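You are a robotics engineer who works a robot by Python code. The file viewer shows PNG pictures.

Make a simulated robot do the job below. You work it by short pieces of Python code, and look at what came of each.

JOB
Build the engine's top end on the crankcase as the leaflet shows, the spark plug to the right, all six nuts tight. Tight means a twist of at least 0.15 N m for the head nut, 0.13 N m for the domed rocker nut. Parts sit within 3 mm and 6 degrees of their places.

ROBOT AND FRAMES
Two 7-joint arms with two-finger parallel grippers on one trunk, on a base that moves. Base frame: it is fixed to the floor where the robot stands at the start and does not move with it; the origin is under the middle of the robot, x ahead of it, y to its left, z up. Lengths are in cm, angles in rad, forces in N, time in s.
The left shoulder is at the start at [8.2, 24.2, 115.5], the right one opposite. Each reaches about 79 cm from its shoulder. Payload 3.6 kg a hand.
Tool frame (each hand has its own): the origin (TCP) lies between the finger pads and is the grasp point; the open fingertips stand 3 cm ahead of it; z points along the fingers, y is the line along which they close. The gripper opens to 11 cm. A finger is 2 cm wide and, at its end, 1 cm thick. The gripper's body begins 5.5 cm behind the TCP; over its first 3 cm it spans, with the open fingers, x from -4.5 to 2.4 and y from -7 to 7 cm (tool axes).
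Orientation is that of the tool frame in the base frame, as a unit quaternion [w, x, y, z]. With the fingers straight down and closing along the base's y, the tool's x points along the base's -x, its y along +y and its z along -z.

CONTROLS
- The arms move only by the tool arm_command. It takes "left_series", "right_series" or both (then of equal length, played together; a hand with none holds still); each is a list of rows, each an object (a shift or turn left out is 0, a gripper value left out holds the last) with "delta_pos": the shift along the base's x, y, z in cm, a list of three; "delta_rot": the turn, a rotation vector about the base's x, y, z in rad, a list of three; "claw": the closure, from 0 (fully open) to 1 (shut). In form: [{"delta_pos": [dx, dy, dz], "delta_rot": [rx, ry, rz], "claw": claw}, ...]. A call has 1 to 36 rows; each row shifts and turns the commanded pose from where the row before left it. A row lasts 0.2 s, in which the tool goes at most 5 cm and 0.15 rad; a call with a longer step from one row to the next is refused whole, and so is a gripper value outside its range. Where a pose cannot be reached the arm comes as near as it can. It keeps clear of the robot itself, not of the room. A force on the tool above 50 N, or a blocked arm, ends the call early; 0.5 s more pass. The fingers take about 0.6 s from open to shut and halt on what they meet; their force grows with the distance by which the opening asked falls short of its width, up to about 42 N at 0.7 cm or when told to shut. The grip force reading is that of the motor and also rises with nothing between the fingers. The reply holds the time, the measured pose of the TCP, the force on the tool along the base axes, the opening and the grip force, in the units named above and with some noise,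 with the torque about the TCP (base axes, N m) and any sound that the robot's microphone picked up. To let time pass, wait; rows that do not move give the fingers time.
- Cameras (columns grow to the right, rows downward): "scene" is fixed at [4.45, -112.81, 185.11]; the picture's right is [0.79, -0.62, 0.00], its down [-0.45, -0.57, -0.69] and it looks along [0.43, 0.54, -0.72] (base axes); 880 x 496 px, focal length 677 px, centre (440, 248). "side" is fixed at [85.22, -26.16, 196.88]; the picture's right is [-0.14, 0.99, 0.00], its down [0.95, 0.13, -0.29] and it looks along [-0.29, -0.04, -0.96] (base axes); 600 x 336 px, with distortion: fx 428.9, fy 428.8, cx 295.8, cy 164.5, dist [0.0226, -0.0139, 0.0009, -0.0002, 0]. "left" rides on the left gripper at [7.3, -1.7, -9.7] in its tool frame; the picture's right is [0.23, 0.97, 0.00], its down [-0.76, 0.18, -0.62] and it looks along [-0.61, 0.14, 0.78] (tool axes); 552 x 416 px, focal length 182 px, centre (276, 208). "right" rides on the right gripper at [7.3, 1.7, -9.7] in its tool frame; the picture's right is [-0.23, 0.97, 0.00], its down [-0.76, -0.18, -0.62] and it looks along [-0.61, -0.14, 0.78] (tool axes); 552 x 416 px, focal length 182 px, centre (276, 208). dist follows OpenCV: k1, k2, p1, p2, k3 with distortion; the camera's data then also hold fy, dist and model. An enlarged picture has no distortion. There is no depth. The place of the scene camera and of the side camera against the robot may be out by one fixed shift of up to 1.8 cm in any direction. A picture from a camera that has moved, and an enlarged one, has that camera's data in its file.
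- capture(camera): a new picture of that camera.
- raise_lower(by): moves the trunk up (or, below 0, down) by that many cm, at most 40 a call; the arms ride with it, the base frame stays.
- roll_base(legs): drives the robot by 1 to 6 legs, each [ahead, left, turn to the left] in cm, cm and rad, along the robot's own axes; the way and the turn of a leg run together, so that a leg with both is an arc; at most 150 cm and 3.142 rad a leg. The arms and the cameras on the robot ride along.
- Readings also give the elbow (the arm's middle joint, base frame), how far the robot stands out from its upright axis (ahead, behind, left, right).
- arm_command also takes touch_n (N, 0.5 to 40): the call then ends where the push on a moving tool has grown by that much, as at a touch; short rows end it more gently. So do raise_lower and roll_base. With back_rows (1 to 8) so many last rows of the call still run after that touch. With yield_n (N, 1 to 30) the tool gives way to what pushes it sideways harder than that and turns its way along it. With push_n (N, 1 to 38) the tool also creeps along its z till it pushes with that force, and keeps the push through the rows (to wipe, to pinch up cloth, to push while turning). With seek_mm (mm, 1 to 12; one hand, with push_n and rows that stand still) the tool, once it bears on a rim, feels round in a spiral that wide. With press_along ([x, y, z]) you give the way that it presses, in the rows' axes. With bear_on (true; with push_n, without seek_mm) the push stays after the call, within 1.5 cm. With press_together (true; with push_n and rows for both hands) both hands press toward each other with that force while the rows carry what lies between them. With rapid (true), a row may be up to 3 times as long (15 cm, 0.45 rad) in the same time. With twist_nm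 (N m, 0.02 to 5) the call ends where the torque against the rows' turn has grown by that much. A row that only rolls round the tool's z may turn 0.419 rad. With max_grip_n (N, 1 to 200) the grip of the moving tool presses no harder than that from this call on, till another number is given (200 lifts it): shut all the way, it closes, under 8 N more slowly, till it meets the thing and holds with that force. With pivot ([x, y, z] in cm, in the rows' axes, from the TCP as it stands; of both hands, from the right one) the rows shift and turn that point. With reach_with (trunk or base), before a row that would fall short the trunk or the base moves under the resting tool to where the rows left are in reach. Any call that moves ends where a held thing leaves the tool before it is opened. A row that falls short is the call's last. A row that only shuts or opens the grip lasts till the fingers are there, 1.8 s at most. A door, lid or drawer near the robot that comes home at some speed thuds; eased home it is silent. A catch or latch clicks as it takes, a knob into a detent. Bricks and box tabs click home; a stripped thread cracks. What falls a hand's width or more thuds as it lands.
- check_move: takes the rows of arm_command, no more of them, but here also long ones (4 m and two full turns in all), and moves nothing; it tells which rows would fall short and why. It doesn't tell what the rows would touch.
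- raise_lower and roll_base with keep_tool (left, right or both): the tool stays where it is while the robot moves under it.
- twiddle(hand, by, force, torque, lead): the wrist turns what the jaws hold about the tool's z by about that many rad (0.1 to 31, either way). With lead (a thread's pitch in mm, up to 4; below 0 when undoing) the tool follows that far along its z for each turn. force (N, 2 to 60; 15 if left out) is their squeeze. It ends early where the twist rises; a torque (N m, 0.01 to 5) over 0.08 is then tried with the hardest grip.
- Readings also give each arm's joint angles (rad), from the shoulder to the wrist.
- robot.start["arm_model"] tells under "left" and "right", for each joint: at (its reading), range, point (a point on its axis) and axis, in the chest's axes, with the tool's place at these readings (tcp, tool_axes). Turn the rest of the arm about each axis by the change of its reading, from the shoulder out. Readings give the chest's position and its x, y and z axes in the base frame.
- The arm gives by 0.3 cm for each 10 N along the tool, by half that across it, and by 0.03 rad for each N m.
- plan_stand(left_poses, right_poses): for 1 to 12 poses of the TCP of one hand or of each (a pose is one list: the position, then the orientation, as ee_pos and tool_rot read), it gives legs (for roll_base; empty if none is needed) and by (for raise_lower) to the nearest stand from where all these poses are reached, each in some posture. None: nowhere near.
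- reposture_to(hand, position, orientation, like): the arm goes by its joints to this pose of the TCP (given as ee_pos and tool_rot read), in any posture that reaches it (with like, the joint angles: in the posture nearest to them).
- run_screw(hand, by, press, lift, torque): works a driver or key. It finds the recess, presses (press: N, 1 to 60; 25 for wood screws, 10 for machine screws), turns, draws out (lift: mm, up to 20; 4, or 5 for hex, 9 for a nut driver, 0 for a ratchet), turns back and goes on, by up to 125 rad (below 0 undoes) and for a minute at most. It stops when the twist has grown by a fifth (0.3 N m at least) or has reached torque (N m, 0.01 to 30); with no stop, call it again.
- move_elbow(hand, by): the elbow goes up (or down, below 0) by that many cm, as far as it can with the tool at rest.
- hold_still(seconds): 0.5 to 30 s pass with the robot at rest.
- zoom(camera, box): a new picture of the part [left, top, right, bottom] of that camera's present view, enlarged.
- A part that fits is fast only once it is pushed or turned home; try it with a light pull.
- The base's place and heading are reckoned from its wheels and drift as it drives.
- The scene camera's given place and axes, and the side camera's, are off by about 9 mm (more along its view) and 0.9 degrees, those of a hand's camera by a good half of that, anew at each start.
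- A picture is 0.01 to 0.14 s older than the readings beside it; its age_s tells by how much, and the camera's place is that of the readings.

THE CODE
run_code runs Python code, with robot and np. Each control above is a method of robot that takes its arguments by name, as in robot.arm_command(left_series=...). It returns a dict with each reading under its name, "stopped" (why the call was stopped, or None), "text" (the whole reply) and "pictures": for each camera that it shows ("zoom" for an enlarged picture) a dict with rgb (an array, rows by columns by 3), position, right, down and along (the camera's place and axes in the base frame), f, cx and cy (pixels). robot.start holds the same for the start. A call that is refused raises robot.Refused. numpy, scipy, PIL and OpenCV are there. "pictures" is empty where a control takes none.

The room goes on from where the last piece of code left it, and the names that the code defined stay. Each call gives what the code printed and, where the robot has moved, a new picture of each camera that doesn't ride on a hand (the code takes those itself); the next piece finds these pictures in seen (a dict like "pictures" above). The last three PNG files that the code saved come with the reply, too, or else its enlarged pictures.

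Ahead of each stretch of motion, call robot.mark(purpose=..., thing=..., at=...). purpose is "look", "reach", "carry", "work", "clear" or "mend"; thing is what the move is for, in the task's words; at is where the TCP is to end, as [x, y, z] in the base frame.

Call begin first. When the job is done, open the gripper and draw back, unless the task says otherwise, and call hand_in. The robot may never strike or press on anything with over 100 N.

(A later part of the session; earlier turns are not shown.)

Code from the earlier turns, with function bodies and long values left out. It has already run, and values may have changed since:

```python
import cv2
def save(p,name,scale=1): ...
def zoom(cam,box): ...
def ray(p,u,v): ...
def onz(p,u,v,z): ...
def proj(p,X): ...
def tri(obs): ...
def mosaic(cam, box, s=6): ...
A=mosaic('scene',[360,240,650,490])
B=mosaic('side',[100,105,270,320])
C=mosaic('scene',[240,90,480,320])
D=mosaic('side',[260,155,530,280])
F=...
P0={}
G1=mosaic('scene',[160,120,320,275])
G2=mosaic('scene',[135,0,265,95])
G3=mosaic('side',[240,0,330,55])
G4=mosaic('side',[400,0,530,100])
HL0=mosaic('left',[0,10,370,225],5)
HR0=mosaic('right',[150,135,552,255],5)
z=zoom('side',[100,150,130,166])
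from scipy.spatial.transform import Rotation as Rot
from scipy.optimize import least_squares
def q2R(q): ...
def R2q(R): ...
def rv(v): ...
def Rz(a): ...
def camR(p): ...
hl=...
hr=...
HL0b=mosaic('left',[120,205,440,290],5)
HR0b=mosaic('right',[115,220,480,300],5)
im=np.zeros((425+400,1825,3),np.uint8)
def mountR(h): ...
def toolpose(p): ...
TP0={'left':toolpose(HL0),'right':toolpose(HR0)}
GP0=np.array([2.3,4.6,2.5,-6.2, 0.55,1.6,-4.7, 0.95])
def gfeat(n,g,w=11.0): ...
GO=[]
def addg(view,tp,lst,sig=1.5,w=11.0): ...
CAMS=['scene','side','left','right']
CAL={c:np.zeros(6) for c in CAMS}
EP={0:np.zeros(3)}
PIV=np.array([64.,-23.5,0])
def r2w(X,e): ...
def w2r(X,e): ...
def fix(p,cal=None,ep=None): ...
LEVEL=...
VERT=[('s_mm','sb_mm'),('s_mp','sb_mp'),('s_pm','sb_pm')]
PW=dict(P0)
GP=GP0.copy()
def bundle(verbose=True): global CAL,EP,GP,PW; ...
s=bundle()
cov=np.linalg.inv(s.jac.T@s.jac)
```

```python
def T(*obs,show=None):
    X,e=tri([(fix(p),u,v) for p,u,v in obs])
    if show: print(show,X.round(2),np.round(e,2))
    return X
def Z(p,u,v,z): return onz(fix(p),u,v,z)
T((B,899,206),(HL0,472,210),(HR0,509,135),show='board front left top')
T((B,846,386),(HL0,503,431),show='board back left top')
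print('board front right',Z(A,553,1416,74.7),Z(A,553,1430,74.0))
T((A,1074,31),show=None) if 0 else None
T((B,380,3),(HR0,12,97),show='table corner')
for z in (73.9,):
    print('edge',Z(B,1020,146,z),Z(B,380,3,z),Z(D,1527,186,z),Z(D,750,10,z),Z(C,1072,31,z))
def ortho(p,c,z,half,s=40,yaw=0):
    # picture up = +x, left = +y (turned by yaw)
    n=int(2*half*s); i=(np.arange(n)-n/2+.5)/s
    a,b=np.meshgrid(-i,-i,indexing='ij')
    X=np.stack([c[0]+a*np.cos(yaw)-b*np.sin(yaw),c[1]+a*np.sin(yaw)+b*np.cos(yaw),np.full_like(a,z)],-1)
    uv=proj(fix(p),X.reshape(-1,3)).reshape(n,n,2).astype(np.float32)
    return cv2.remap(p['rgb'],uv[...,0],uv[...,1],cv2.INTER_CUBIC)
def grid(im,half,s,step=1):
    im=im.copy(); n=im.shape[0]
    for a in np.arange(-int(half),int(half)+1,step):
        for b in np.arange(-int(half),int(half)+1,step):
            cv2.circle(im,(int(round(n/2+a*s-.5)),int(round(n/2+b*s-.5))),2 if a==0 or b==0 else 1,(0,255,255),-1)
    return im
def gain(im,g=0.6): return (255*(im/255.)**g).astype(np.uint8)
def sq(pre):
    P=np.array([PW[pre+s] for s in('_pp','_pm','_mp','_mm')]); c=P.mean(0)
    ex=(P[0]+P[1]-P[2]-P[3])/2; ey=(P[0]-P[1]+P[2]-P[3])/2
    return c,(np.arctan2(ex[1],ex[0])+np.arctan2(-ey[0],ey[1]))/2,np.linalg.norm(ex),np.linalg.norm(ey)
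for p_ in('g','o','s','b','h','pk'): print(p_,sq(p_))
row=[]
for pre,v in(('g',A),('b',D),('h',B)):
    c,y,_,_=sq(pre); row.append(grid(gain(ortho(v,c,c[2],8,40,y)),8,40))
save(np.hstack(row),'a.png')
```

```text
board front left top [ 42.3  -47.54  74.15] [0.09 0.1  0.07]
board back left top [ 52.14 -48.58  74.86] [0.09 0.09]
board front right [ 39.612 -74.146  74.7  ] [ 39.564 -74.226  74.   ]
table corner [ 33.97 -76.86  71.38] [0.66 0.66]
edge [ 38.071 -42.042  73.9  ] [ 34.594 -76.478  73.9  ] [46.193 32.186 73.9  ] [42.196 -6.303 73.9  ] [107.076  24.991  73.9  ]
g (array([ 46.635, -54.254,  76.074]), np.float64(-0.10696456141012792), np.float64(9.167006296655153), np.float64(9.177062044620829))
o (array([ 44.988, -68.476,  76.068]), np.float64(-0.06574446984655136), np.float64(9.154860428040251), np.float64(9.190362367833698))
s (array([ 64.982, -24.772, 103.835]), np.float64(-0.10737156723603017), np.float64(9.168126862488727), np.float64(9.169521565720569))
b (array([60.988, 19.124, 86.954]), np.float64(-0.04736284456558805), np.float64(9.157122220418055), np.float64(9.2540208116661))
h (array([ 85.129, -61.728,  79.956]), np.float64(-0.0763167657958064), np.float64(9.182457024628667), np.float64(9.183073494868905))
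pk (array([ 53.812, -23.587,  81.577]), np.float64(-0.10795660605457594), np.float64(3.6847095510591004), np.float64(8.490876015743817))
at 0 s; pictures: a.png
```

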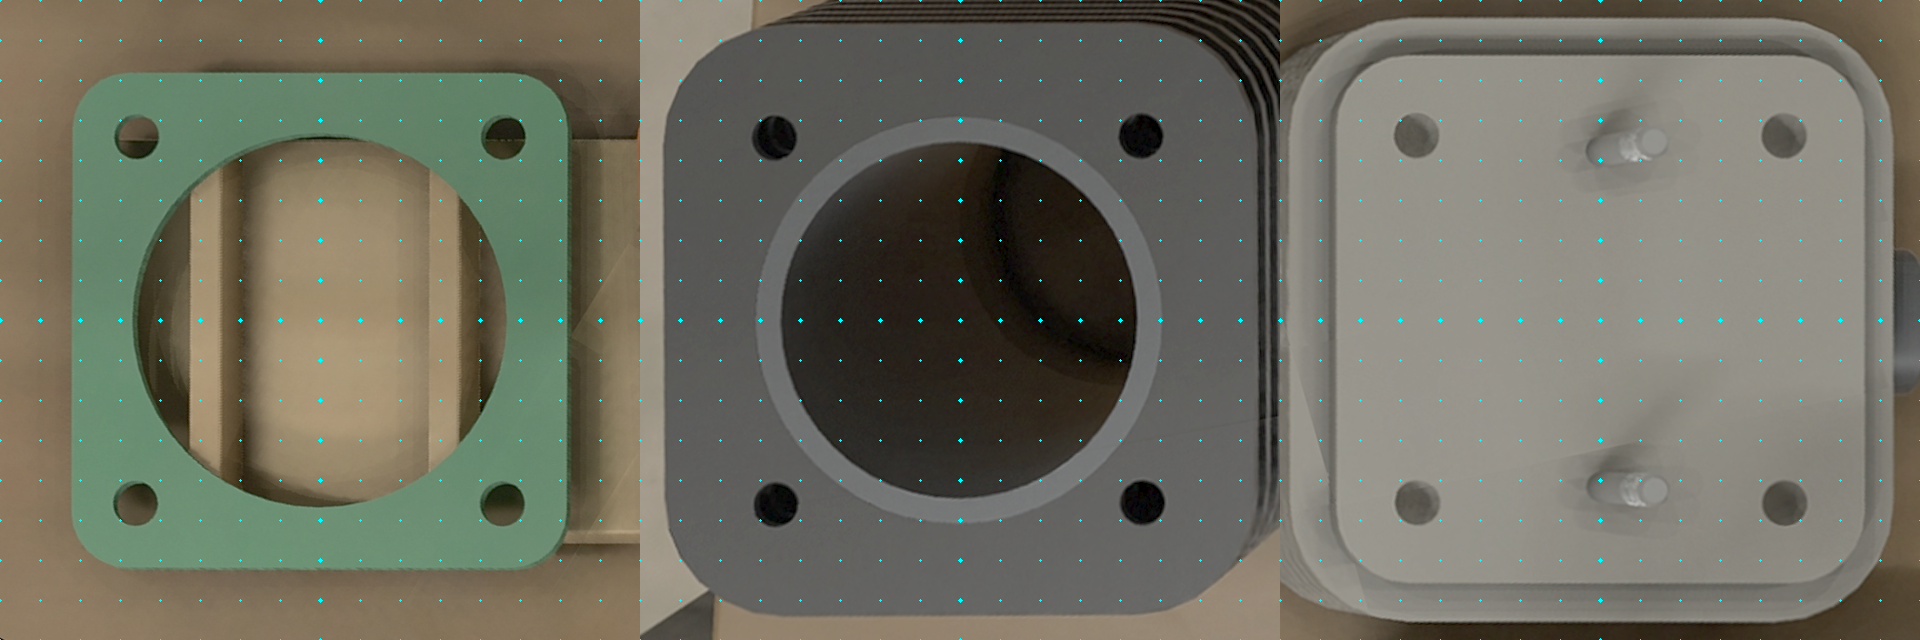

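```python
sc=robot.capture(camera='scene')['pictures']['scene']; sc['cam']='scene'; sc['ep']=0
im=cv2.resize(sc['rgb'][:,:440],None,fx=2,fy=2,interpolation=cv2.INTER_CUBIC); im=gain(im,0.7)
t=np.linspace(0,2*np.pi,100)
for z,rr,col in((74,15,(255,0,0)),(74,20,(255,255,0)),(90,15,(0,255,255)),(50,20,(255,0,255)),(20,27,(255,255,255))):
    uv=proj(fix(sc),np.stack([rr*np.cos(t),rr*np.sin(t),z+0*t],1))*2
    cv2.polylines(im,[uv.astype(np.int32)],True,col,1)
save(im,'a.png')
Rdown=np.array([[-1,0,0],[0,1,0],[0,0,-1.]])
def pose(p,R): return [float(x) for x in p]+R2q(R)
hp=pose([85.1,-61.7,83.3],Rz(-0.076+np.pi/2)@Rdown); hq=pose([65,-24.8,115],Rz(-0.107-np.pi/2)@Rdown)
hp2=pose([85.1,-61.7,83.3],Rz(-0.076-np.pi/2)@Rdown); hq2=pose([65,-24.8,115],Rz(-0.107+np.pi/2)@Rdown)
for ps in([hp],[hp2],[hp,hq],[hp2,hq2]):
    print(robot.plan_stand(right_poses=ps)['text'])
print(robot.plan_stand(right_poses=[pose([72,-73.2,93],Rdown),pose([67,-73.5,77.7],Rdown),pose([70,-20.7,106],Rdown)])['text'])
```

```text
legs: [[22.5, -22.5, 0.0], [0.0, 0.0, 0.262]]
by: -10.0
legs: [[22.5, -22.5, 0.0], [0.0, 0.0, 0.262]]
by: -10.0
legs: [[22.5, -22.5, 0.0], [0.0, 0.0, 0.524]]
by: -10.0
legs: [[22.5, -22.5, 0.0], [0.0, 0.0, 0.262]]
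by: -10.0
legs: [[22.5, -22.5, 0.0], [0.0, 0.0, 0.262]]
by: -10.0
at 0 s; pictures: scene, side, a.png
```

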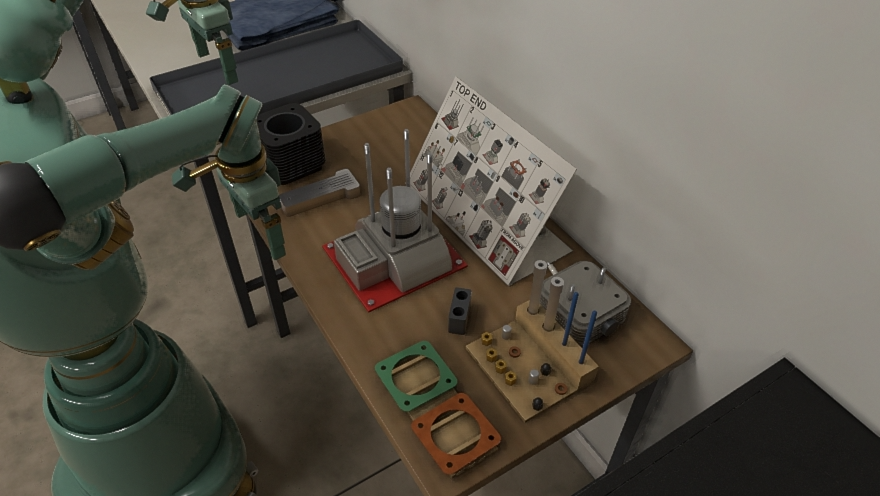

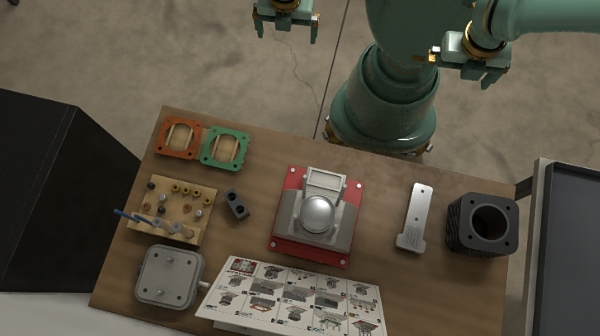

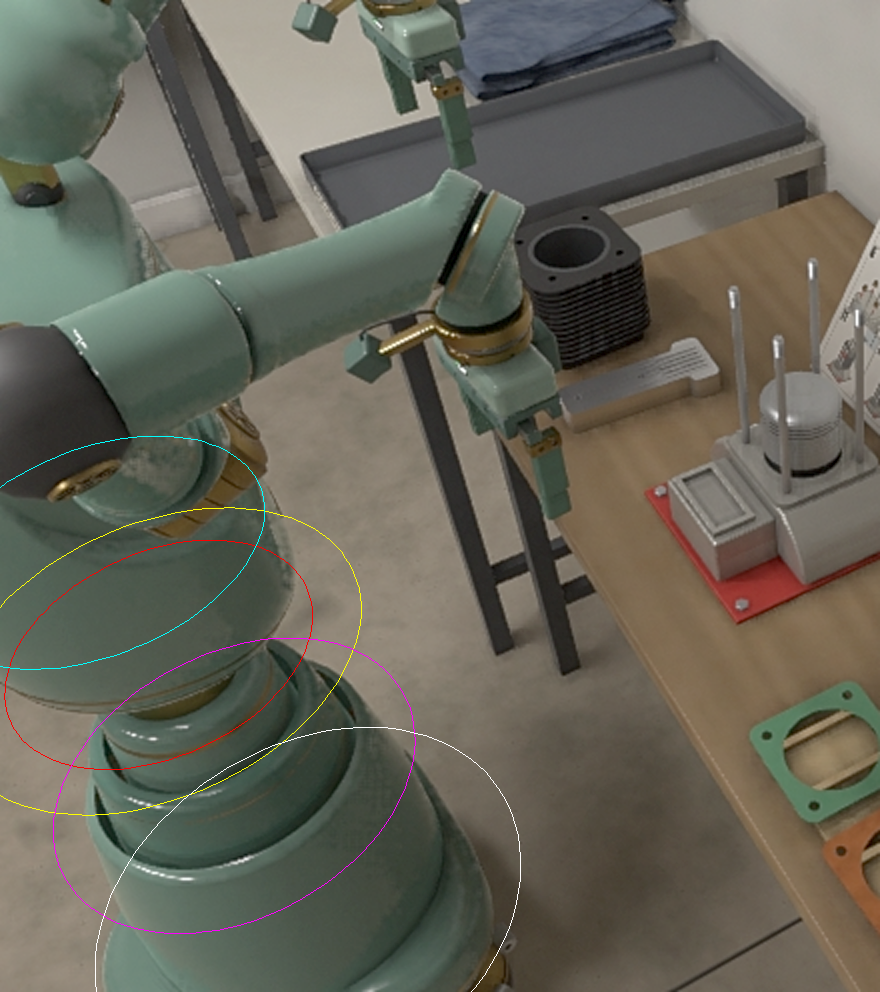

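```python
from scipy.spatial.transform import Slerp
from scipy.interpolate import CubicSpline, PchipInterpolator
EPOCH=0
def cap(c):
    p=robot.capture(camera=c)['pictures'][c]; p['cam']=c; p['ep']=EPOCH; return p
def cur(h):
    t,R=toolpose(cap(h)); e=EP[EPOCH]
    return r2w(t,e),Rz(e[2])@R
def mos(cam,box,s=6):
    q=mosaic(cam,[int(round(b)) for b in box],s); q['cam']=cam; q['ep']=EPOCH; return q
def look(cam,pts,m=8,s=6):
    p=cap(cam); uv=proj(fix(p),np.atleast_2d(pts)); H,W=p['rgb'].shape[:2]
    return mos(cam,[max(0,uv[:,0].min()-m),max(0,uv[:,1].min()-m),min(W,uv[:,0].max()+m),min(H,uv[:,1].max()+m)],s)
def tile(ims,name='a.png',g=0.75,scale=1):
    ims=[i['rgb'] if isinstance(i,dict) else i for i in ims]
    H=max(i.shape[0] for i in ims); xs=np.cumsum([0]+[i.shape[1] for i in ims])
    out=np.zeros((H,xs[-1],3),np.uint8)
    for i,x in zip(ims,xs): out[:i.shape[0],x:x+i.shape[1]]=i
    save(gain(out,g),name,scale); print(name,'offsets',xs[:-1],out.shape)
def path(p0,R0,wps,v=4.0,w=0.12,claw=None,claw0=None,ease=True,nmin=2,cspan=(0,1)):
    """smooth rows through waypoints [(p,R),...]; world frame"""
    Ps=[np.array(p0,float)]+[np.array(p,float) for p,_ in wps]; Rs=[R0]+[R for _,R in wps]
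    d=[max(np.linalg.norm(Ps[i+1]-Ps[i])/v,Rot.from_matrix(Rs[i+1]@Rs[i].T).magnitude()/w,1e-3) for i in range(len(wps))]
    s=np.concatenate([[0],np.cumsum(d)])
    fp=PchipInterpolator(s,np.array(Ps)); fr=Slerp(s,Rot.from_matrix(Rs))
    ss=np.linspace(0,s[-1],400); pp=fp(ss); rr=fr(ss)
    c=np.maximum(np.linalg.norm(np.diff(pp,axis=0),axis=1)/v,(rr[1:]*rr[:-1].inv()).magnitude()/w)+1e-9
    cs=np.concatenate([[0],np.cumsum(c)]); tot=cs[-1]
    n=max(nmin,int(np.ceil(tot+(2.0 if ease else 0)-1e-6)))
    wt=np.ones(n)
    if ease:
        for i in range(n): wt[i]=min(1,(i+1)/2.5,(n-i)/3.0)
    k=np.concatenate([[0],np.cumsum(wt)])/wt.sum()*tot
    sk=np.clip(np.interp(k,cs,ss),0,s[-1]); pp=fp(sk); rr=fr(sk)
    E=Rz(-EP[EPOCH][2]); rows=[]
    for i in range(n):
        row={'delta_pos':[float(x) for x in E@(pp[i+1]-pp[i])],'delta_rot':[float(x) for x in E@(rr[i+1]*rr[i].inv()).as_rotvec()]}
        if claw is not None:
            f=np.clip(((i+1)/n-cspan[0])/(cspan[1]-cspan[0]),0,1)
            row['claw']=float(claw if claw0 is None else claw0+(claw-claw0)*f)
        rows.append(row)
    return rows
def cl(width): return float(np.clip(1-width/11.0,0,1))
LAST={}
def rep(r,h):
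    LAST.update({k:v for k,v in r.items() if k!='pictures'})
    print('t',r.get('time'),'stopped',r['stopped'],'| pos',r.get(h+'_ee_pos'),'F',r.get(h+'_force'),'M',r.get(h+'_moment'),'w',r.get(h+'_gripper_width'),r.get(h+'_grasp_force'),'j',r.get(h+'_joint angles'),'elbow',r.get(h+'_elbow'))
    known=('time','left_','right_','trunk travel','robot x','stands out','chest ')
    for l in r['text'].split('\n'):
        if not l.startswith(known): print('   >',l)
def go(h,rows,**kw):
    r=robot.arm_command(**{h+'_series':rows},**kw); rep(r,h); return r
def chk(h,rows): print(len(rows),robot.check_move(**{h+'_series':rows})['text'])
def horiz(a,s=1):
    z=np.array([np.cos(a),np.sin(a),0]); y=np.array([0,0,s*1.]); return np.stack([np.cross(y,z),y,z],1)
EC,EY,_,_=sq('s')
def eng(x,y,z): return np.array([EC[0],EC[1],0])+Rz(EY)@np.array([x,y,0.])+[0,0,z]
gc,gy,_,_=sq('g')
p0,R0=cur('right')
for s_ in(1,-1):
    Rg=horiz(gy-np.radians(30),s_); tip=gc+Rz(gy)@np.array([-5.4,1.5,-0.1]); pg=tip-3*Rg[:,2]
    Rp=horiz(EY+np.radians(60),s_); pp=eng(-1.5,-5.4,84)-3*Rp[:,2]
    rows=path(p0,R0,[(pg-4*Rg[:,2],Rg)],v=6,w=0.25,ease=False)
    rows+=path(pg-4*Rg[:,2],Rg,[(pg,Rg)],ease=False)
    chk('right',rows)
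    rows+=path(pg,Rg,[(pg+[0,0,12],Rg),(pp+[0,0,22],Rp)],v=6,w=0.25,ease=False)
    rows+=path(pp+[0,0,22],Rp,[(pp,Rp)],v=6,ease=False)
    chk('right',rows)
```

```text
12 right hand would fall short: row 3, 4, 5, 6, 7, 8, 9, 10, 11, 12 (row 3: joint 4 at its end (1 is at the shoulder); short by 2.6 cm and 0.157 rad; another posture of the arm reaches the last pose; with reach_with the robot looks for a place from which the rows are in reach)
25 right hand would fall short: row 3, 4, 5, 6, 7, 8, 9, 10, 11, 12, 13, 14, 15, 16 (row 3: joint 4 at its end (1 is at the shoulder); short by 2.6 cm and 0.157 rad; another posture of the arm reaches the last pose; with reach_with the robot looks for a place from which the rows are in reach)
10 right hand would fall short: row 2, 3, 4, 5, 6, 7, 8, 9, 10 (row 2: joint 4 at its end (1 is at the shoulder); short by 2.5 cm and 0.105 rad; another posture of the arm reaches the last pose; with reach_with the robot looks for a place from which the rows are in reach)
23 right hand would fall short: row 2, 3, 4, 5, 6, 7, 8, 9, 10, 11, 12, 13, 14, 15, 16, 17, 18, 19, 20 (row 2: joint 4 at its end (1 is at the shoulder); short by 2.5 cm and 0.105 rad; another posture of the arm reaches the last pose; with reach_with the robot looks for a place from which the rows are in reach)
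at 0 s; pictures: scene, side
```

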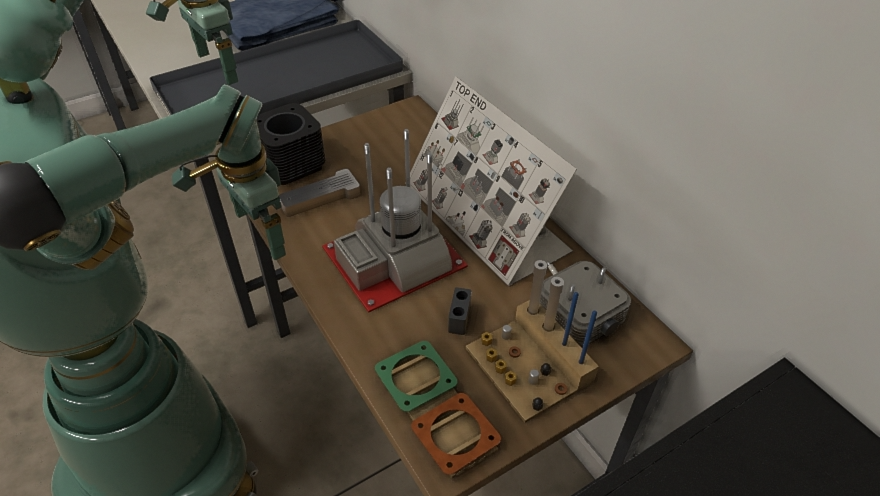

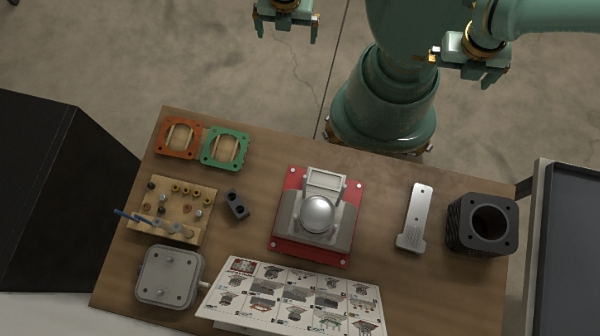

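```python
AM=robot.start['arm_model']
KM={}
for h in('left','right'):
    m=AM[h]; ax=np.array(m['axis'],float); ax/=np.linalg.norm(ax,axis=1)[:,None]
    Ta=np.array(m['tool_axes'],float).T; U,_,Vt=np.linalg.svd(Ta)
    KM[h]=dict(q0=np.array(m['at']),rng=np.array(m['range']),pt=np.array(m['point'],float),ax=ax,tcp=np.array(m['tcp'],float),R=U@Vt)
def chest_now(r):
    M=np.array(r['chest axes'],float).T; U,_,Vt=np.linalg.svd(M); return np.array(r['chest position'],float),U@Vt
CH0=chest_now(robot.start)
def skew(a): return np.array([[0,-a[2],a[1]],[a[2],0,-a[0]],[-a[1],a[0],0]])
def fk(h,q,ch):
    m=KM[h]; R=ch[1].copy(); t=ch[0].copy(); P=[];Ax=[]
    for i in range(7):
        a=m['ax'][i]; p=m['pt'][i]; P.append(R@p+t); Ax.append(R@a)
        th=q[i]-m['q0'][i]; K=skew(a); Ri=np.eye(3)+np.sin(th)*K+(1-np.cos(th))*K@K
        t=t+R@(p-Ri@p); R=R@Ri
    return R@m['tcp']+t,R@m['R'],np.array(P),np.array(Ax)
def logR(M):
    v=np.array([M[2,1]-M[1,2],M[0,2]-M[2,0],M[1,0]-M[0,1]])/2; s=np.linalg.norm(v); c=(np.trace(M)-1)/2
    if s<1e-6: return v if c>0 else Rot.from_matrix(M).as_rotvec()
    return v/s*np.arctan2(s,c)
def ik(h,p,R,q,ch,it=60,center=0.0):
    m=KM[h]; lo,hi=m['rng'].T; q=np.clip(np.array(q,float),lo,hi); mid=(lo+hi)/2; half=(hi-lo)/2
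    for k in range(it):
        t,Rc,P,Ax=fk(h,q,ch); e=np.concatenate([(p-t)/30,logR(R@Rc.T)])
        if np.linalg.norm(e)<2e-4 and (center==0 or k>5): break
        J=np.vstack([np.cross(Ax,t-P).T/30,Ax.T]); free=np.ones(7)
        if np.linalg.norm(e)>0.4: e=e*0.4/np.linalg.norm(e)
        for _ in range(3):
            Jf=J*free; Ji=Jf.T@np.linalg.inv(Jf@Jf.T+1e-4*np.eye(6)); dq=Ji@e
            if center and k<5: dq+=free*((np.eye(7)-Ji@Jf)@(-center*((q-mid)/half)**5))
            bad=((q+dq>hi)|(q+dq<lo))&(free>0)
            if not bad.any(): break
            free[bad]=0
        q=np.clip(q+dq,lo,hi)
    t,Rc,P,Ax=fk(h,q,ch)
    return q,np.linalg.norm(p-t)+30*np.linalg.norm(logR(R@Rc.T)),P
def margin(h,q):
    lo,hi=KM[h]['rng'].T; return np.minimum(q-lo,hi-q).min()
rng=np.random.default_rng(0)
def sols(h,p,R,ch,n=40):
    lo,hi=KM[h]['rng'].T; out=[]
    for i in range(n):
        q,e,P=ik(h,p,R,rng.uniform(lo,hi),ch)
        if e<0.1:
            for _ in range(6): q,e,P=ik(h,p,R,q,ch,center=0.2)
            if e<0.1 and all(np.abs(q-o[0]).max()>0.5 for o in out): out.append((q,P[3]))
    return sorted(out,key=lambda o:-margin(h,o[0]))
def track(h,poses,q,ch,center=0.1):
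    qs=[];es=[];El=[]
    for p,R in poses:
        q,e,P=ik(h,p,R,q,ch,center=center); qs.append(q);es.append(e);El.append(P[3])
    return np.array(qs),np.array(es),np.array(El)
def rows2poses(p,R,rows):
    out=[]; E=Rz(EP[EPOCH][2])
    for r in rows:
        p=p+E@np.array(r.get('delta_pos',[0,0,0])); R=rv(E@np.array(r.get('delta_rot',[0,0,0])))@R; out.append((p,R))
    return out
for h in('left','right'):
    t,R,P,_=fk(h,robot.start[h+'_joint angles'],CH0); print(h,t,TP0[h][0],P[3],P[5])
for s_ in(1,-1):
    Rg=horiz(gy-np.radians(30),s_); tip=gc+Rz(gy)@np.array([-5.4,1.5,-0.1]); pg=tip-3*Rg[:,2]
    Rp=horiz(EY+np.radians(60),s_); pp=eng(-1.5,-5.4,84)-3*Rp[:,2]
    rows=path(pg,Rg,[(pg+[0,0,10],Rg),(pp+[0,0,22],Rp)],v=4,w=0.15,ease=False)+path(pp+[0,0,22],Rp,[(pp,Rp)],ease=False)
    for q,el in sols('right',pg,Rg,CH0):
        qs,es,El=track('right',rows2poses(pg,Rg,rows),q,CH0)
        print(s_,q.round(2),el.round(0),'| err',es.max().round(2),'margin',min(margin('right',x) for x in qs).round(2),qs[-1].round(2),El[-1].round(0))
```

```text
left [ 41.13   -1.914 123.156] [ 41.114  -1.981 122.981] [ 32.144  24.893 135.91 ] [ 41.127  -1.912 142.156]
right [ 29.6   -37.1   114.207] [ 29.541 -37.128 114.129] [  2.216 -45.067 138.137] [ 29.612 -37.132 133.209]
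1 [-0.11  0.95 -0.63  1.65 -0.73 -1.52 -1.97] [  5. -49.  96.] | err 13.78 margin 0.07 [-1.08  2.32  0.13  1.53 -1.4  -1.33 -0.88] [ 30. -47. 119.]
1 [ 0.51  1.12 -1.52  1.65 -0.23 -1.95 -1.58] [ 14. -51. 100.] | err 0.0 margin 0.15 [ 1.21  0.81 -1.84  0.83 -2.13 -1.32 -0.47] [ 28. -45. 103.]
1 [ 0.41  1.12 -1.39  1.65  1.62  1.9   0.29] [ 13. -51. 100.] | err 0.0 margin 0.16 [ 0.95  0.8  -1.23  0.83 -0.22  1.23  2.16] [ 26. -45.  99.]
1 [-0.3   0.52 -0.03  1.65 -1.29 -0.94 -2.28] [ -2. -40.  90.] | err 11.48 margin 0.02 [-1.13  2.44  0.08  1.45 -1.24 -1.5  -0.8 ] [ 32. -44. 119.]
1 [-0.24  0.14  0.34  1.65 -1.91 -0.46 -2.26] [ -2. -29.  86.] | err 16.25 margin 0.0 [ 0.42  0.66 -0.    1.43 -1.54  1.22 -3.  ] [ 17. -43.  92.]
1 [-0.07 -0.16  0.7   1.65 -0.44  0.26  1.9 ] [  3. -21.  85.] | err 11.37 margin 0.04 [-1.11  2.5   0.05  1.46  1.03  1.61  1.44] [ 33. -43. 120.]
1 [ 0.08 -0.3   0.93  1.65  2.17 -0.44 -0.52] [  7. -17.  85.] | err 0.0 margin 0.16 [ 0.67  0.37  0.23  0.83  2.29 -1.62  0.32] [ 25. -36.  91.]
1 [ 0.9  -0.36  2.05  1.65  1.63 -1.43 -0.14] [ 27. -15.  92.] | err 0.0 margin 0.01 [ 0.75  0.2   0.63  0.83  1.99 -1.88  0.44] [ 27. -32.  91.]
1 [ 0.81 -0.4   1.93  1.65 -2.22  1.32  2.25] [ 25. -15.  91.] | err 0.0 margin 0.0 [ 0.71  0.27  0.45  0.83 -2.11  1.76  2.44] [ 26. -34.  91.]
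-1 [-0.29  0.65 -0.17  1.65 -1.13 -1.1   0.92] [ -0. -43.  92.] | err 12.68 margin 0.03 [-1.12  2.47  0.07  1.39 -1.23 -1.57  2.52] [ 33. -43. 119.]
-1 [ 0.07  1.05 -0.92  1.65 -0.54 -1.69  1.31] [  8. -50.  98.] | err 12.58 margin 0.05 [-1.1   2.38  0.12  1.48 -1.34 -1.41  2.33] [ 31. -45. 119.]
-1 [ 0.44  1.12 -1.43  1.65 -0.28 -1.92  1.53] [ 13. -51. 100.] | err 0.0 margin 0.08 [ 1.25  0.8  -1.93  0.83 -2.05 -1.34  2.66] [ 29. -45. 103.]
-1 [-0.26  0.21  0.27  1.65 -1.75 -0.54  0.83] [ -2. -32.  87.] | err 0.0 margin 0.34 [ 0.75  0.69 -0.65  0.83 -0.77  1.27 -0.77] [ 24. -43.  96.]
-1 [-0.15 -0.05  0.55  1.65  0.32  0.27 -1.89] [  1. -24.  85.] | err 11.52 margin 0.02 [-1.13  2.44  0.08  1.44  1.03  1.49 -1.64] [ 32. -44. 119.]
-1 [-0.1  -0.13  0.65  1.65 -0.19  0.25 -1.45] [  2. -22.  85.] | err 11.61 margin 0.02 [-1.13  2.45  0.09  1.41  0.99  1.54 -1.6 ] [ 32. -44. 119.]
-1 [-0.03 -0.2   0.76  1.65 -0.7   0.3  -1.04] [  4. -20.  85.] | err 0.0 margin 0.23 [ 0.8   0.74 -0.82  0.83 -0.6   1.24 -0.82] [ 24. -44.  97.]
-1 [ 0.01 -0.24  0.82  1.65  2.41 -0.34  2.42] [  5. -19.  85.] | err 16.32 margin 0.05 [ 0.57  0.61 -0.39  1.01  2.81 -1.05  2.92] [ 21. -41.  92.]
-1 [-0.22  0.82 -0.39  1.65  1.48  1.33 -2.84] [  2. -46.  94.] | err 13.72 margin 0.06 [-1.09  2.31  0.15  1.49  0.95  1.32 -1.56] [ 30. -47. 119.]
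-1 [ 0.46  1.12 -1.46  1.65  1.63  1.93 -2.85] [ 13. -51. 100.] | err 0.0 margin 0.01 [ 0.82  0.75 -0.87  0.83 -0.54  1.24 -0.84] [ 24. -44.  97.]
at 0 s; pictures: none, as the robot has not moved
```

```python
def chest_at(x,y,th,dz=0,ch=None):
    ch=ch or CH0; b0=np.array([-0.14,0.28,0])*0
    return Rz(th)@(ch[0]-b0)+np.array([x,y,dz]),Rz(th)@ch[1]
def down(yaw,tilt=0):
    # yaw 0: camera toward the robot; tilt>0 leans the hand toward its camera side
    return Rz(yaw)@rv([0,-tilt,0])@Rdown
print(down(0,0.2))
hc,hy,_,_=sq('h'); bc,by_,_,_=sq('b'); oc,oy,_,_=sq('o')
tests={'head+':([85.1,-61.7,83.3],down(hy+np.pi/2)),'head+up':([85.1,-61.7,100],down(hy+np.pi/2)),'headpl-':(eng(0,0,114),down(EY-np.pi/2)),
'head-':([85.1,-61.7,83.3],down(hy-np.pi/2)),'headpl+':(eng(0,0,114),down(EY+np.pi/2)),
'orange':(oc+[0,-5.4,2.8],down(oy)),'orangepl':(eng(0,-5.4,107),down(EY)),'nut':([61,-60,77.8],down(0)),'nutfar':(eng(4.6,4.6,105.3),down(0)),'seal':(eng(-11.2,0,89),down(EY,0.18)),
'tubeup':(eng(-11.2,0,108),down(EY,0)),'rodup':(eng(-11.2,2.2,127),down(EY,0)),'rod':([72,-73,96],down(0)),'blk':([63,-47.5,80],down(-0.85,0.3))}
for st in [(19,-31,0.25)]:
    ch=chest_at(*st); print(st)
    for k,(p,R) in tests.items():
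        o=[]
        for q0 in([1.5,1.2,-1.3,1.5,0,1.9,0],[1.5,1.2,-1.3,1.5,0,1.9,-2],[1.5,1.2,-1.3,1.5,0,1.9,2],[1.5,1.2,-1.3,1.5,2,-1.9,0],[1.5,1.2,-1.3,1.5,2,-1.9,2],[1.5,1.2,-1.3,1.5,2,-1.9,-2]):
            q,e,P=ik('right',np.array(p),R,q0,ch)
            for _ in range(5): q,e,P=ik('right',np.array(p),R,q,ch,center=0.2)
            if e<0.1 and all(np.abs(q-x).max()>0.7 for x in o): o.append(q); print('  ',k,q.round(2),P[3].round(0))
```

```text
[[-0.98   0.     0.199]
 [ 0.     1.     0.   ]
 [-0.199  0.    -0.98 ]]
(19, -31, 0.25)
   head+ [ 1.57  0.92 -1.74  1.08 -1.94  1.48  1.62] [ 59. -70. 111.]
   head+ [ 1.27  0.9  -1.19  1.08  1.85 -1.73 -0.58] [ 58. -70. 107.]
   head+up [ 1.96  0.99 -1.81  1.19 -2.04  1.89  1.48] [ 58. -71. 119.]
   head+up [-0.78  2.36  0.49  1.19 -1.33  1.46  1.53] [ 58. -68. 127.]
   head+up [ 1.7   0.99 -1.38  1.19  2.21 -2.11 -0.33] [ 58. -71. 115.]
   headpl- [ 2.29  0.34 -1.71  1.62 -1.69  1.95 -0.6 ] [ 60. -53. 131.]
   headpl- [ 2.11  0.34 -1.48  1.62  2.7  -2.19 -2.26] [ 62. -53. 127.]
   head- [ 1.55  0.93 -1.7   1.08 -1.97  1.5  -1.53] [ 59. -70. 111.]
   head- [ 1.45  0.93 -1.52  1.08  1.97 -1.58  2.52] [ 58. -70. 110.]
   headpl+ [ 2.29  0.34 -1.71  1.62 -1.7   1.95  2.54] [ 60. -53. 131.]
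   headpl+ [ 2.2   0.34 -1.59  1.62  2.7  -2.07  0.78] [ 61. -53. 129.]
   orange [-0.86  0.49  0.81  2.29 -2.84  1.89  2.68] [ 16. -74. 100.]
   orange [ 0.75  1.98 -1.74  2.29  1.09 -0.62  1.11] [ 35. -83. 124.]
   orangepl [ 2.18  0.53 -1.75  1.89  2.51 -1.82  2.24] [ 62. -59. 127.]
   orangepl [ 2.14  0.54 -1.71  1.89 -1.81  1.85 -2.05] [ 62. -59. 126.]
   nut [ 0.62  1.4  -1.05  2.12  1.5  -1.38  1.4 ] [ 45. -81. 109.]
   nut [ 0.65  1.41 -1.08  2.12 -2.43  1.37 -2.52] [ 45. -81. 109.]
   nutfar [ 1.99  0.22 -1.64  1.41  2.44 -1.95  2.07] [ 63. -49. 123.]
   nutfar [ 2.09  0.21 -1.78  1.41 -1.78  1.81 -2.3 ] [ 63. -49. 125.]
   seal [ 1.82  0.17 -1.9   2.1   1.83 -1.65  2.83] [ 64. -47. 117.]
   seal [ 1.91  0.13 -1.98  2.1  -2.21  1.52 -1.23] [ 64. -46. 120.]
   seal [ 1.1   0.19 -1.29  2.1   2.18 -2.86 -2.99] [ 58. -49.  98.]
   tubeup [ 2.15  0.29 -1.58  2.   -1.75  1.82 -1.66] [ 62. -51. 128.]
   tubeup [ 2.32  0.28 -1.74  2.    2.56 -1.62  2.46] [ 60. -51. 132.]
   tubeup [ 1.68  0.19 -1.12  2.    2.8  -2.64 -3.  ] [ 64. -48. 115.]
   rodup [ 2.55  0.17 -1.54  1.48 -1.57  2.22 -2.16] [ 55. -49. 138.]
   rod [-0.36  2.52 -0.47  1.7  -0.55  0.81  2.7 ] [ 52. -67. 135.]
   rod [-0.29  1.64  0.39  1.7  -2.08  1.8   2.98] [ 44. -82. 117.]
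   rod [ 1.5   1.54 -1.33  1.7  -2.19  1.9   2.94] [ 44. -82. 115.]
   rod [ 1.45  1.54 -1.29  1.7   2.17 -1.9   1.01] [ 44. -82. 115.]
   blk [ 1.63  0.88 -2.1   2.19 -2.69  1.65 -1.05] [ 59. -69. 112.]
at 0 s; pictures: none, as the robot has not moved
```

```python
def zon(p,u,v,xy):
    o,d=ray(fix(p),u,v); t=np.dot(np.array(xy[:2])-o[:2],d[:2])/np.dot(d[:2],d[:2]); X=o+t*d
    return round(X[2],2),round(np.linalg.norm(X[:2]-np.array(xy[:2])),2)
print('table z',zon(A,993,1097,PW['tray_mm']),zon(A,1407,851,PW['tray_tpm']))
c=T((C,772,1322),(D,177,61),(HL0,773,433),(HR0,750,186),show='plate corner'); print(zon(C,772,1335,c))
print('piston top',zon(C,962,655,EC))
Rg=horiz(gy-np.radians(30),1); u=Rg[:,2]; tipg=gc+Rz(gy)@np.array([-5.4,1.5,0.0]); pg=tipg-3*u
qg=[0.41,1.12,-1.39,1.65,1.62,1.9,0.29]
for P1,R1 in((pg-5*u+[0,0,12],Rg),):
    q1,e,P=ik('right',P1,R1,qg,CH0,center=0.2); print(P1,q1,e,P[3])
    q0=np.array(robot.start['right_joint angles'])
    for f in np.linspace(0,1,9):
        t,R,P,_=fk('right',q0+(q1-q0)*f,CH0); print(t.round(0),R[:,2].round(1),'elbow',P[3].round(0),'wrist',P[5].round(0))
im=gain(ortho(B,gc+[-3,0,0],73.95,9,40,gy)); im2=gain(ortho(A,gc+[-3,0,0],73.95,9,40,gy)); im3=gain(ortho(HR0,gc+[-3,0,0],73.95,9,40,gy))
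save(np.hstack([grid(i,9,40) for i in(im,im2,im3)]),'a.png',0.85)
```

```text
table z (np.float64(73.91), np.float64(0.13)) (np.float64(74.07), np.float64(0.08))
plate corner [ 48.86 -34.49  74.49] [0.12 0.05 0.03 0.13]
(np.float64(73.92), np.float64(0.03))
piston top (np.float64(90.48), np.float64(0.0))
[ 34.965 -47.469  88.074] [ 0.303  1.421 -1.289  2.216  1.495  2.167 -0.057] 4.634734008278435e-07 [ 10.064 -54.634 108.299]
[ 30. -37. 114.] [-0.  0. -1.] elbow [  2. -45. 138.] wrist [ 30. -37. 133.]
[ 35. -36. 110.] [ 0.2  0.3 -0.9] elbow [  4. -48. 135.] wrist [ 31. -41. 128.]
[ 41. -36. 108.] [ 0.5  0.4 -0.8] elbow [  6. -51. 132.] wrist [ 32. -43. 122.]
[ 45. -37. 105.] [ 0.7  0.4 -0.6] elbow [  7. -53. 129.] wrist [ 32. -45. 116.]
[ 48. -39. 103.] [ 0.9  0.3 -0.3] elbow [  8. -54. 125.] wrist [ 31. -45. 110.]
[ 48. -42. 100.] [ 1.   0.1 -0.1] elbow [  9. -55. 121.] wrist [ 29. -44. 103.]
[ 46. -44.  97.] [ 1.  -0.1 -0. ] elbow [ 10. -55. 117.] wrist [ 27. -42.  97.]
[ 41. -46.  93.] [ 0.9 -0.4  0. ] elbow [ 10. -55. 112.] wrist [ 24. -40.  92.]
[ 35. -47.  88.] [ 0.8 -0.6 -0. ] elbow [ 10. -55. 108.] wrist [ 20. -36.  88.]
at 0 s; pictures: a.png
```

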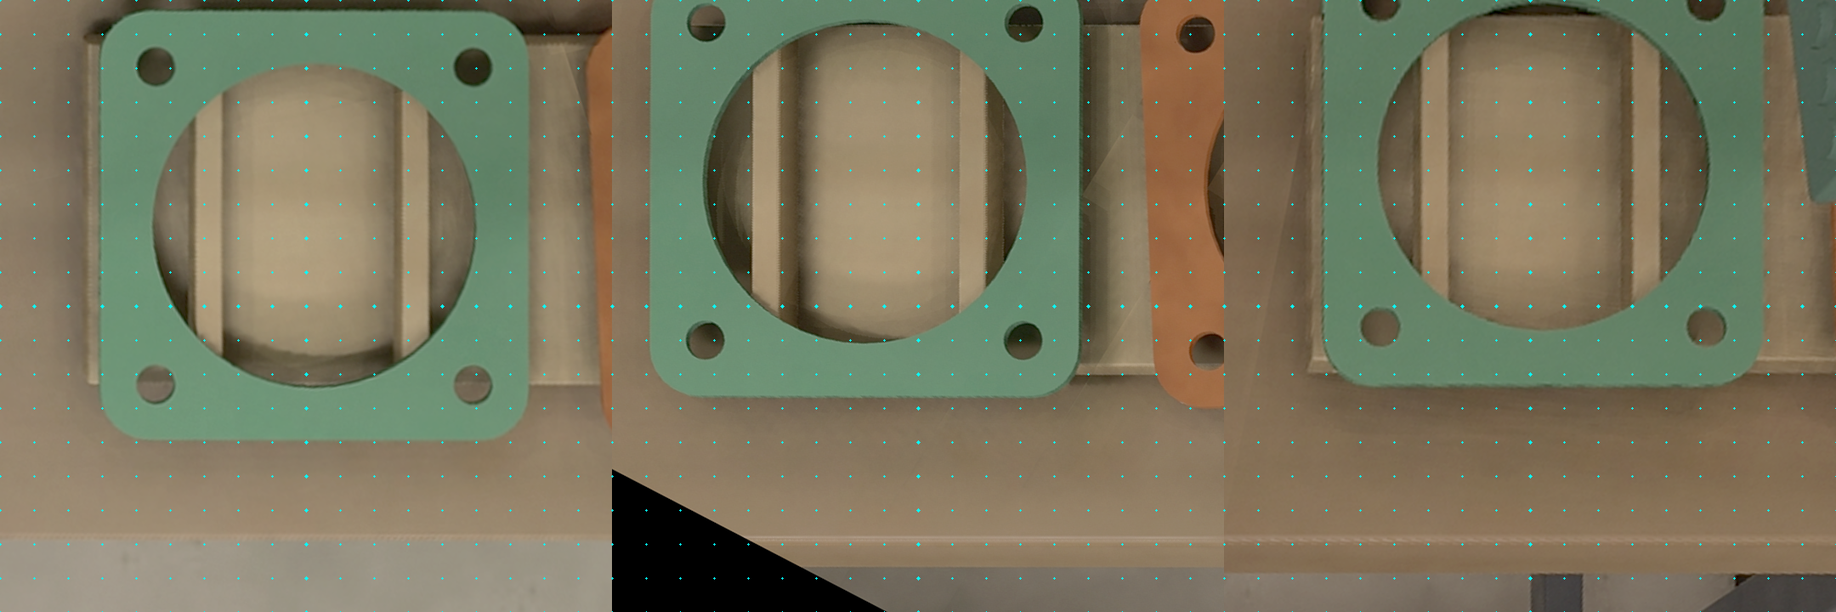

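```python
robot.mark(purpose='reach',thing='green base gasket',at=[float(x) for x in pg])
r=robot.reposture_to(hand='right',position=[float(x) for x in P1],orientation=R2q(R1),like=[float(x) for x in q1]); rep(r,'right')
print(r['chest position'],r['chest axes'])
p,R=cur('right'); print(p,np.degrees(logR(R@Rg.T)))
rows=path(p,R,[(pg-3.2*u+[0,0,0.4],Rg)],v=2.5,claw=cl(0.9),cspan=(0,0.1))
chk('right',rows)
```

```text
t 5.1 stopped None | pos [34.91, -47.48, 87.94] F [-1.2, 0.0, -0.4] M [0.02, -0.01, 0.02] w 11.02 0.0 j [0.183, 1.421, -1.157, 2.222, 1.499, 2.143, -0.056] elbow [9.36, -54.63, 108.22]
[6.31, 0.12, 115.63] [[0.9844, 0.0, -0.1757], [0.0, 1.0, 0.0002], [0.1757, -0.0002, 0.9844]]
[ 34.889 -47.219  88.013] [-0.031  0.022  0.119]
7 every row is in reach
at 5 s; pictures: scene, side
```

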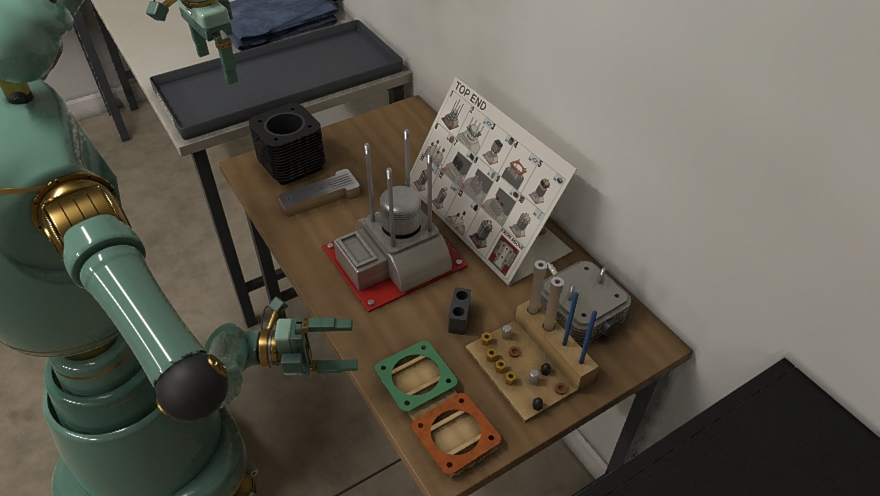

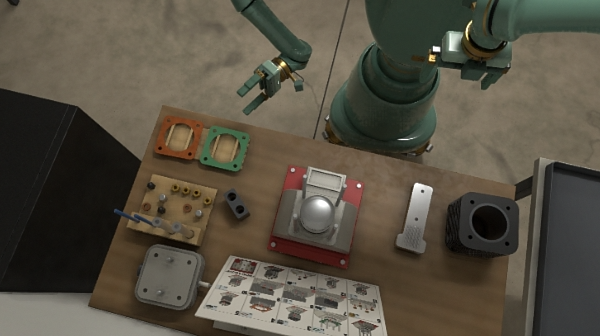

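```python
def tpts(p,R,names,w): return np.array([p+R@gfeat(n,GP,w) for n in names])
def draw(v,pts,col=(255,0,0),r=4,lab=None):
    im=v['rgb'].copy() if isinstance(v,dict) else v
    uv=proj(fix(v),np.atleast_2d(pts))
    for i,(a,b) in enumerate(uv):
        if abs(a)<5000 and abs(b)<5000:
            cv2.circle(im,(int(round(a*16)),int(round(b*16))),r*16,col,1,cv2.LINE_AA,4)
    return im
p,R=cur('right'); print(p, {k:LAST[k] for k in('robot x, y, heading','left_ee_pos')}, cur('left')[0])
gn=[('sc',sx,j) for sx in(1,-1) for j in(-2,-1,1,2)]+[('gb',a,b) for a in(1,-1) for b in(1,-1)]+[('tip',a,b) for a in(1,-1) for b in(1,-1)]
X=tpts(p,R,gn,11.0)
V1=look('scene',X,6); V2=look('side',X,6)
tile([draw(V1,X,r=7),draw(V2,X,r=7)],'a.png',scale=1.5)
kn=['g_pp','g_mp','g_pm','g_mm','o_pp','o_mp','o_pm','o_mm','n1','n4','tube1','tube2','blk_p','blk_m','rod1','rod2']
Xw=np.array([PW[k] for k in kn]); V3=look('right',Xw,8,5); tile([draw(V3,Xw,r=6)],'b.png')
```

```text
[ 34.889 -47.219  88.013] {'robot x, y, heading': [-0.14, 0.28, 0.0], 'left_ee_pos': [41.07, -1.84, 123.04]} [ 41.12   -1.939 122.998]
a.png offsets [  0 438] (390, 720, 3)
b.png offsets [0] (1160, 820, 3)
at 5 s; pictures: a.png, b.png
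```

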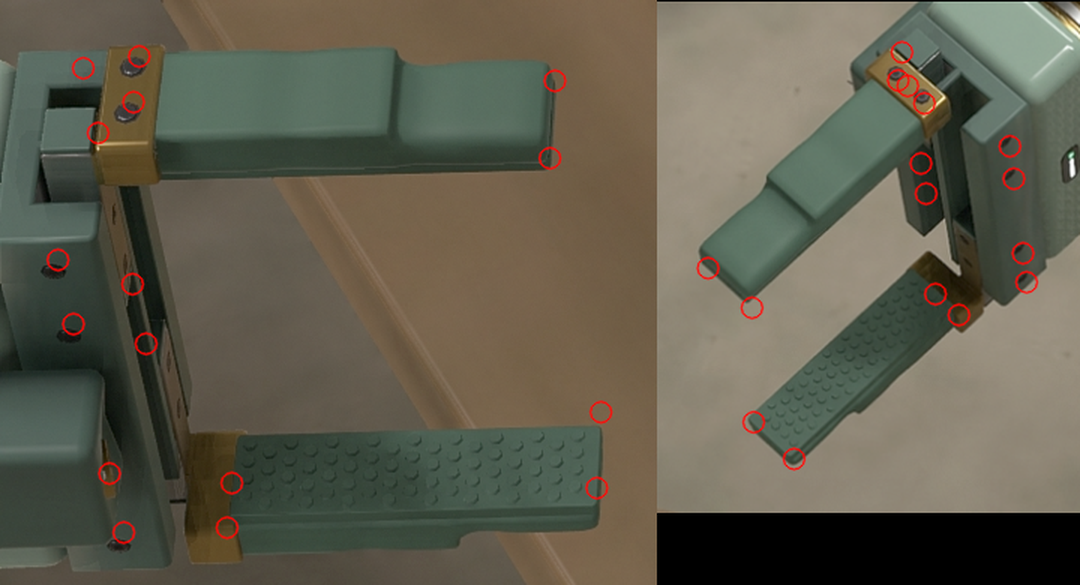

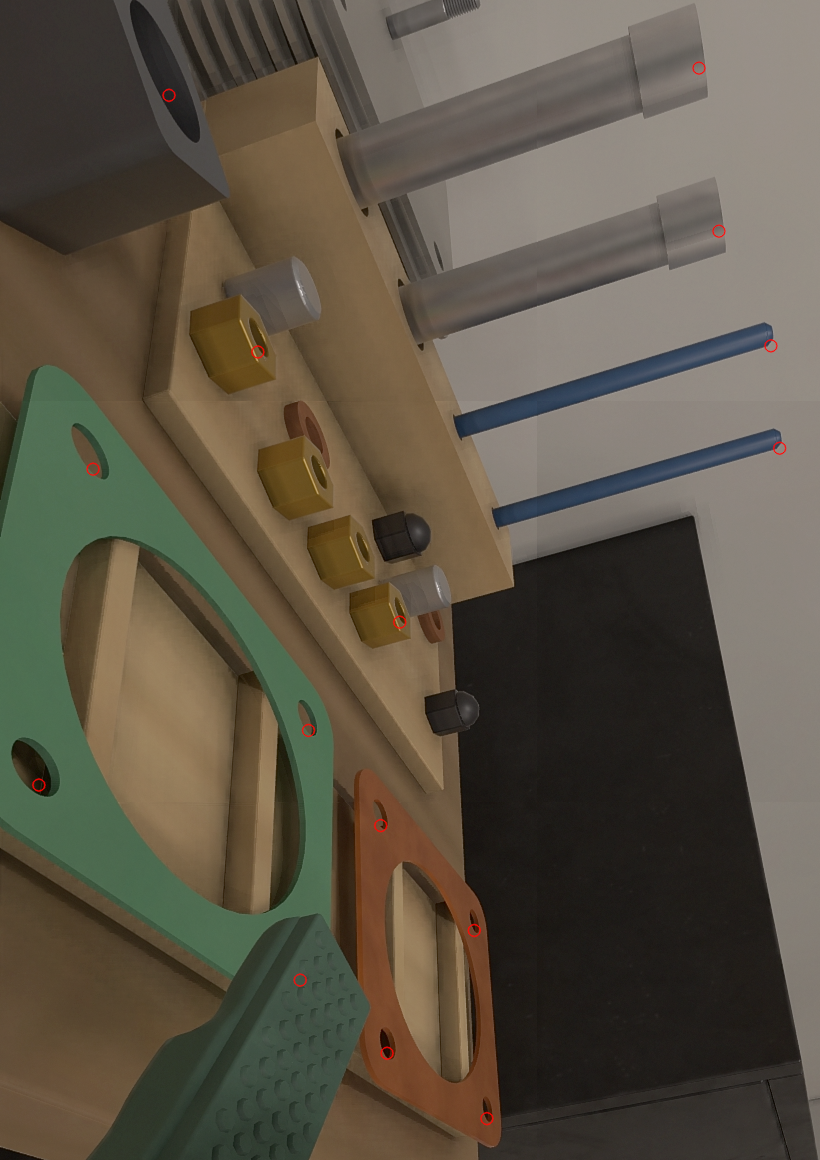

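```python
def blob(v,uv,r=12,dark=True,it=3,frac=0.5):
    """centre of a dark (or bright) blob near uv"""
    g=cv2.cvtColor(v['rgb'],cv2.COLOR_RGB2GRAY).astype(float); u0,v0=uv
    for _ in range(it):
        x0,y0=int(round(u0))-r,int(round(v0))-r; w=g[max(y0,0):y0+2*r+1,max(x0,0):x0+2*r+1]
        if not dark: w=-w
        yy,xx=np.mgrid[:w.shape[0],:w.shape[1]]; xx=xx+max(x0,0); yy=yy+max(y0,0); d=np.hypot(xx-u0,yy-v0)
        bg=np.median(w[(d>r-2)&(d<=r)]); fg=np.percentile(w[d<r*0.6],25)
        m=np.clip((bg-w)/(bg-fg+1e-6)*2-0.5,0,1)*(d<=r-1)
        u0,v0=(m*xx).sum()/m.sum(),(m*yy).sum()/m.sum()
    return float(u0),float(v0)
print(LAST['right_tool_rot'],R2q(R),LAST['right_ee_pos'])
t,Rf,_,_=fk('right',LAST['right_joint angles'],chest_now(LAST)); print('fk',t,np.degrees(logR(Rf@R.T)))
G4b=mos('side',[400,0,530,100]); G2b=mos('scene',[135,0,265,95])
for a,b,box in((G4,G4b,(230,180,680,500)),(G2,G2b,(250,60,620,480))):
    f=lambda q:cv2.cvtColor(q['rgb'],cv2.COLOR_RGB2GRAY)[box[1]:box[3],box[0]:box[2]].astype(np.float32)
    print('left hand shift px',cv2.phaseCorrelate(f(a),f(b),cv2.createHanningWindow((box[2]-box[0],box[3]-box[1]),cv2.CV_32F)))
print([ (k,np.round(uv,1)) for k,uv in zip(kn,proj(fix(V3),Xw))])
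tile([V1,V2],'a.png',scale=2.5)
```

```text
[0.63, 0.63, 0.322, 0.321] [0.6301737469524586, 0.6299511840930302, 0.3211760341998425, 0.320762387706772] [34.91, -47.48, 87.94]
fk [ 34.87  -47.346  88.04 ] [-0.109 -0.05  -0.054]
left hand shift px ((1.3180989525379232, 0.23090001122378112), 0.943797891775767)
left hand shift px ((0.19856629954256277, -1.2144266862093218), 0.9781614413791233)
[('g_pp', array([ 92.6, 468.7])), ('g_mp', array([ 38.4, 784.6])), ('g_pm', array([308. , 729.9])), ('g_mm', array([299.7, 979.6])), ('o_pp', array([380.2, 825.1])), ('o_mp', array([ 386.6, 1052.8])), ('o_pm', array([473.7, 930. ])), ('o_mm', array([ 486.4, 1118.1])), ('n1', array([257.4, 351.5])), ('n4', array([399.3, 621.7])), ('tube1', array([698.5,  67.6])), ('tube2', array([718.4, 230.7])), ('blk_p', array([  82.1, -156.8])), ('blk_m', array([168.5,  94.8])), ('rod1', array([770.4, 345.4])), ('rod2', array([779.2, 447.8]))]
a.png offsets [  0 438] (390, 720, 3)
at 5 s; pictures: a.png
```

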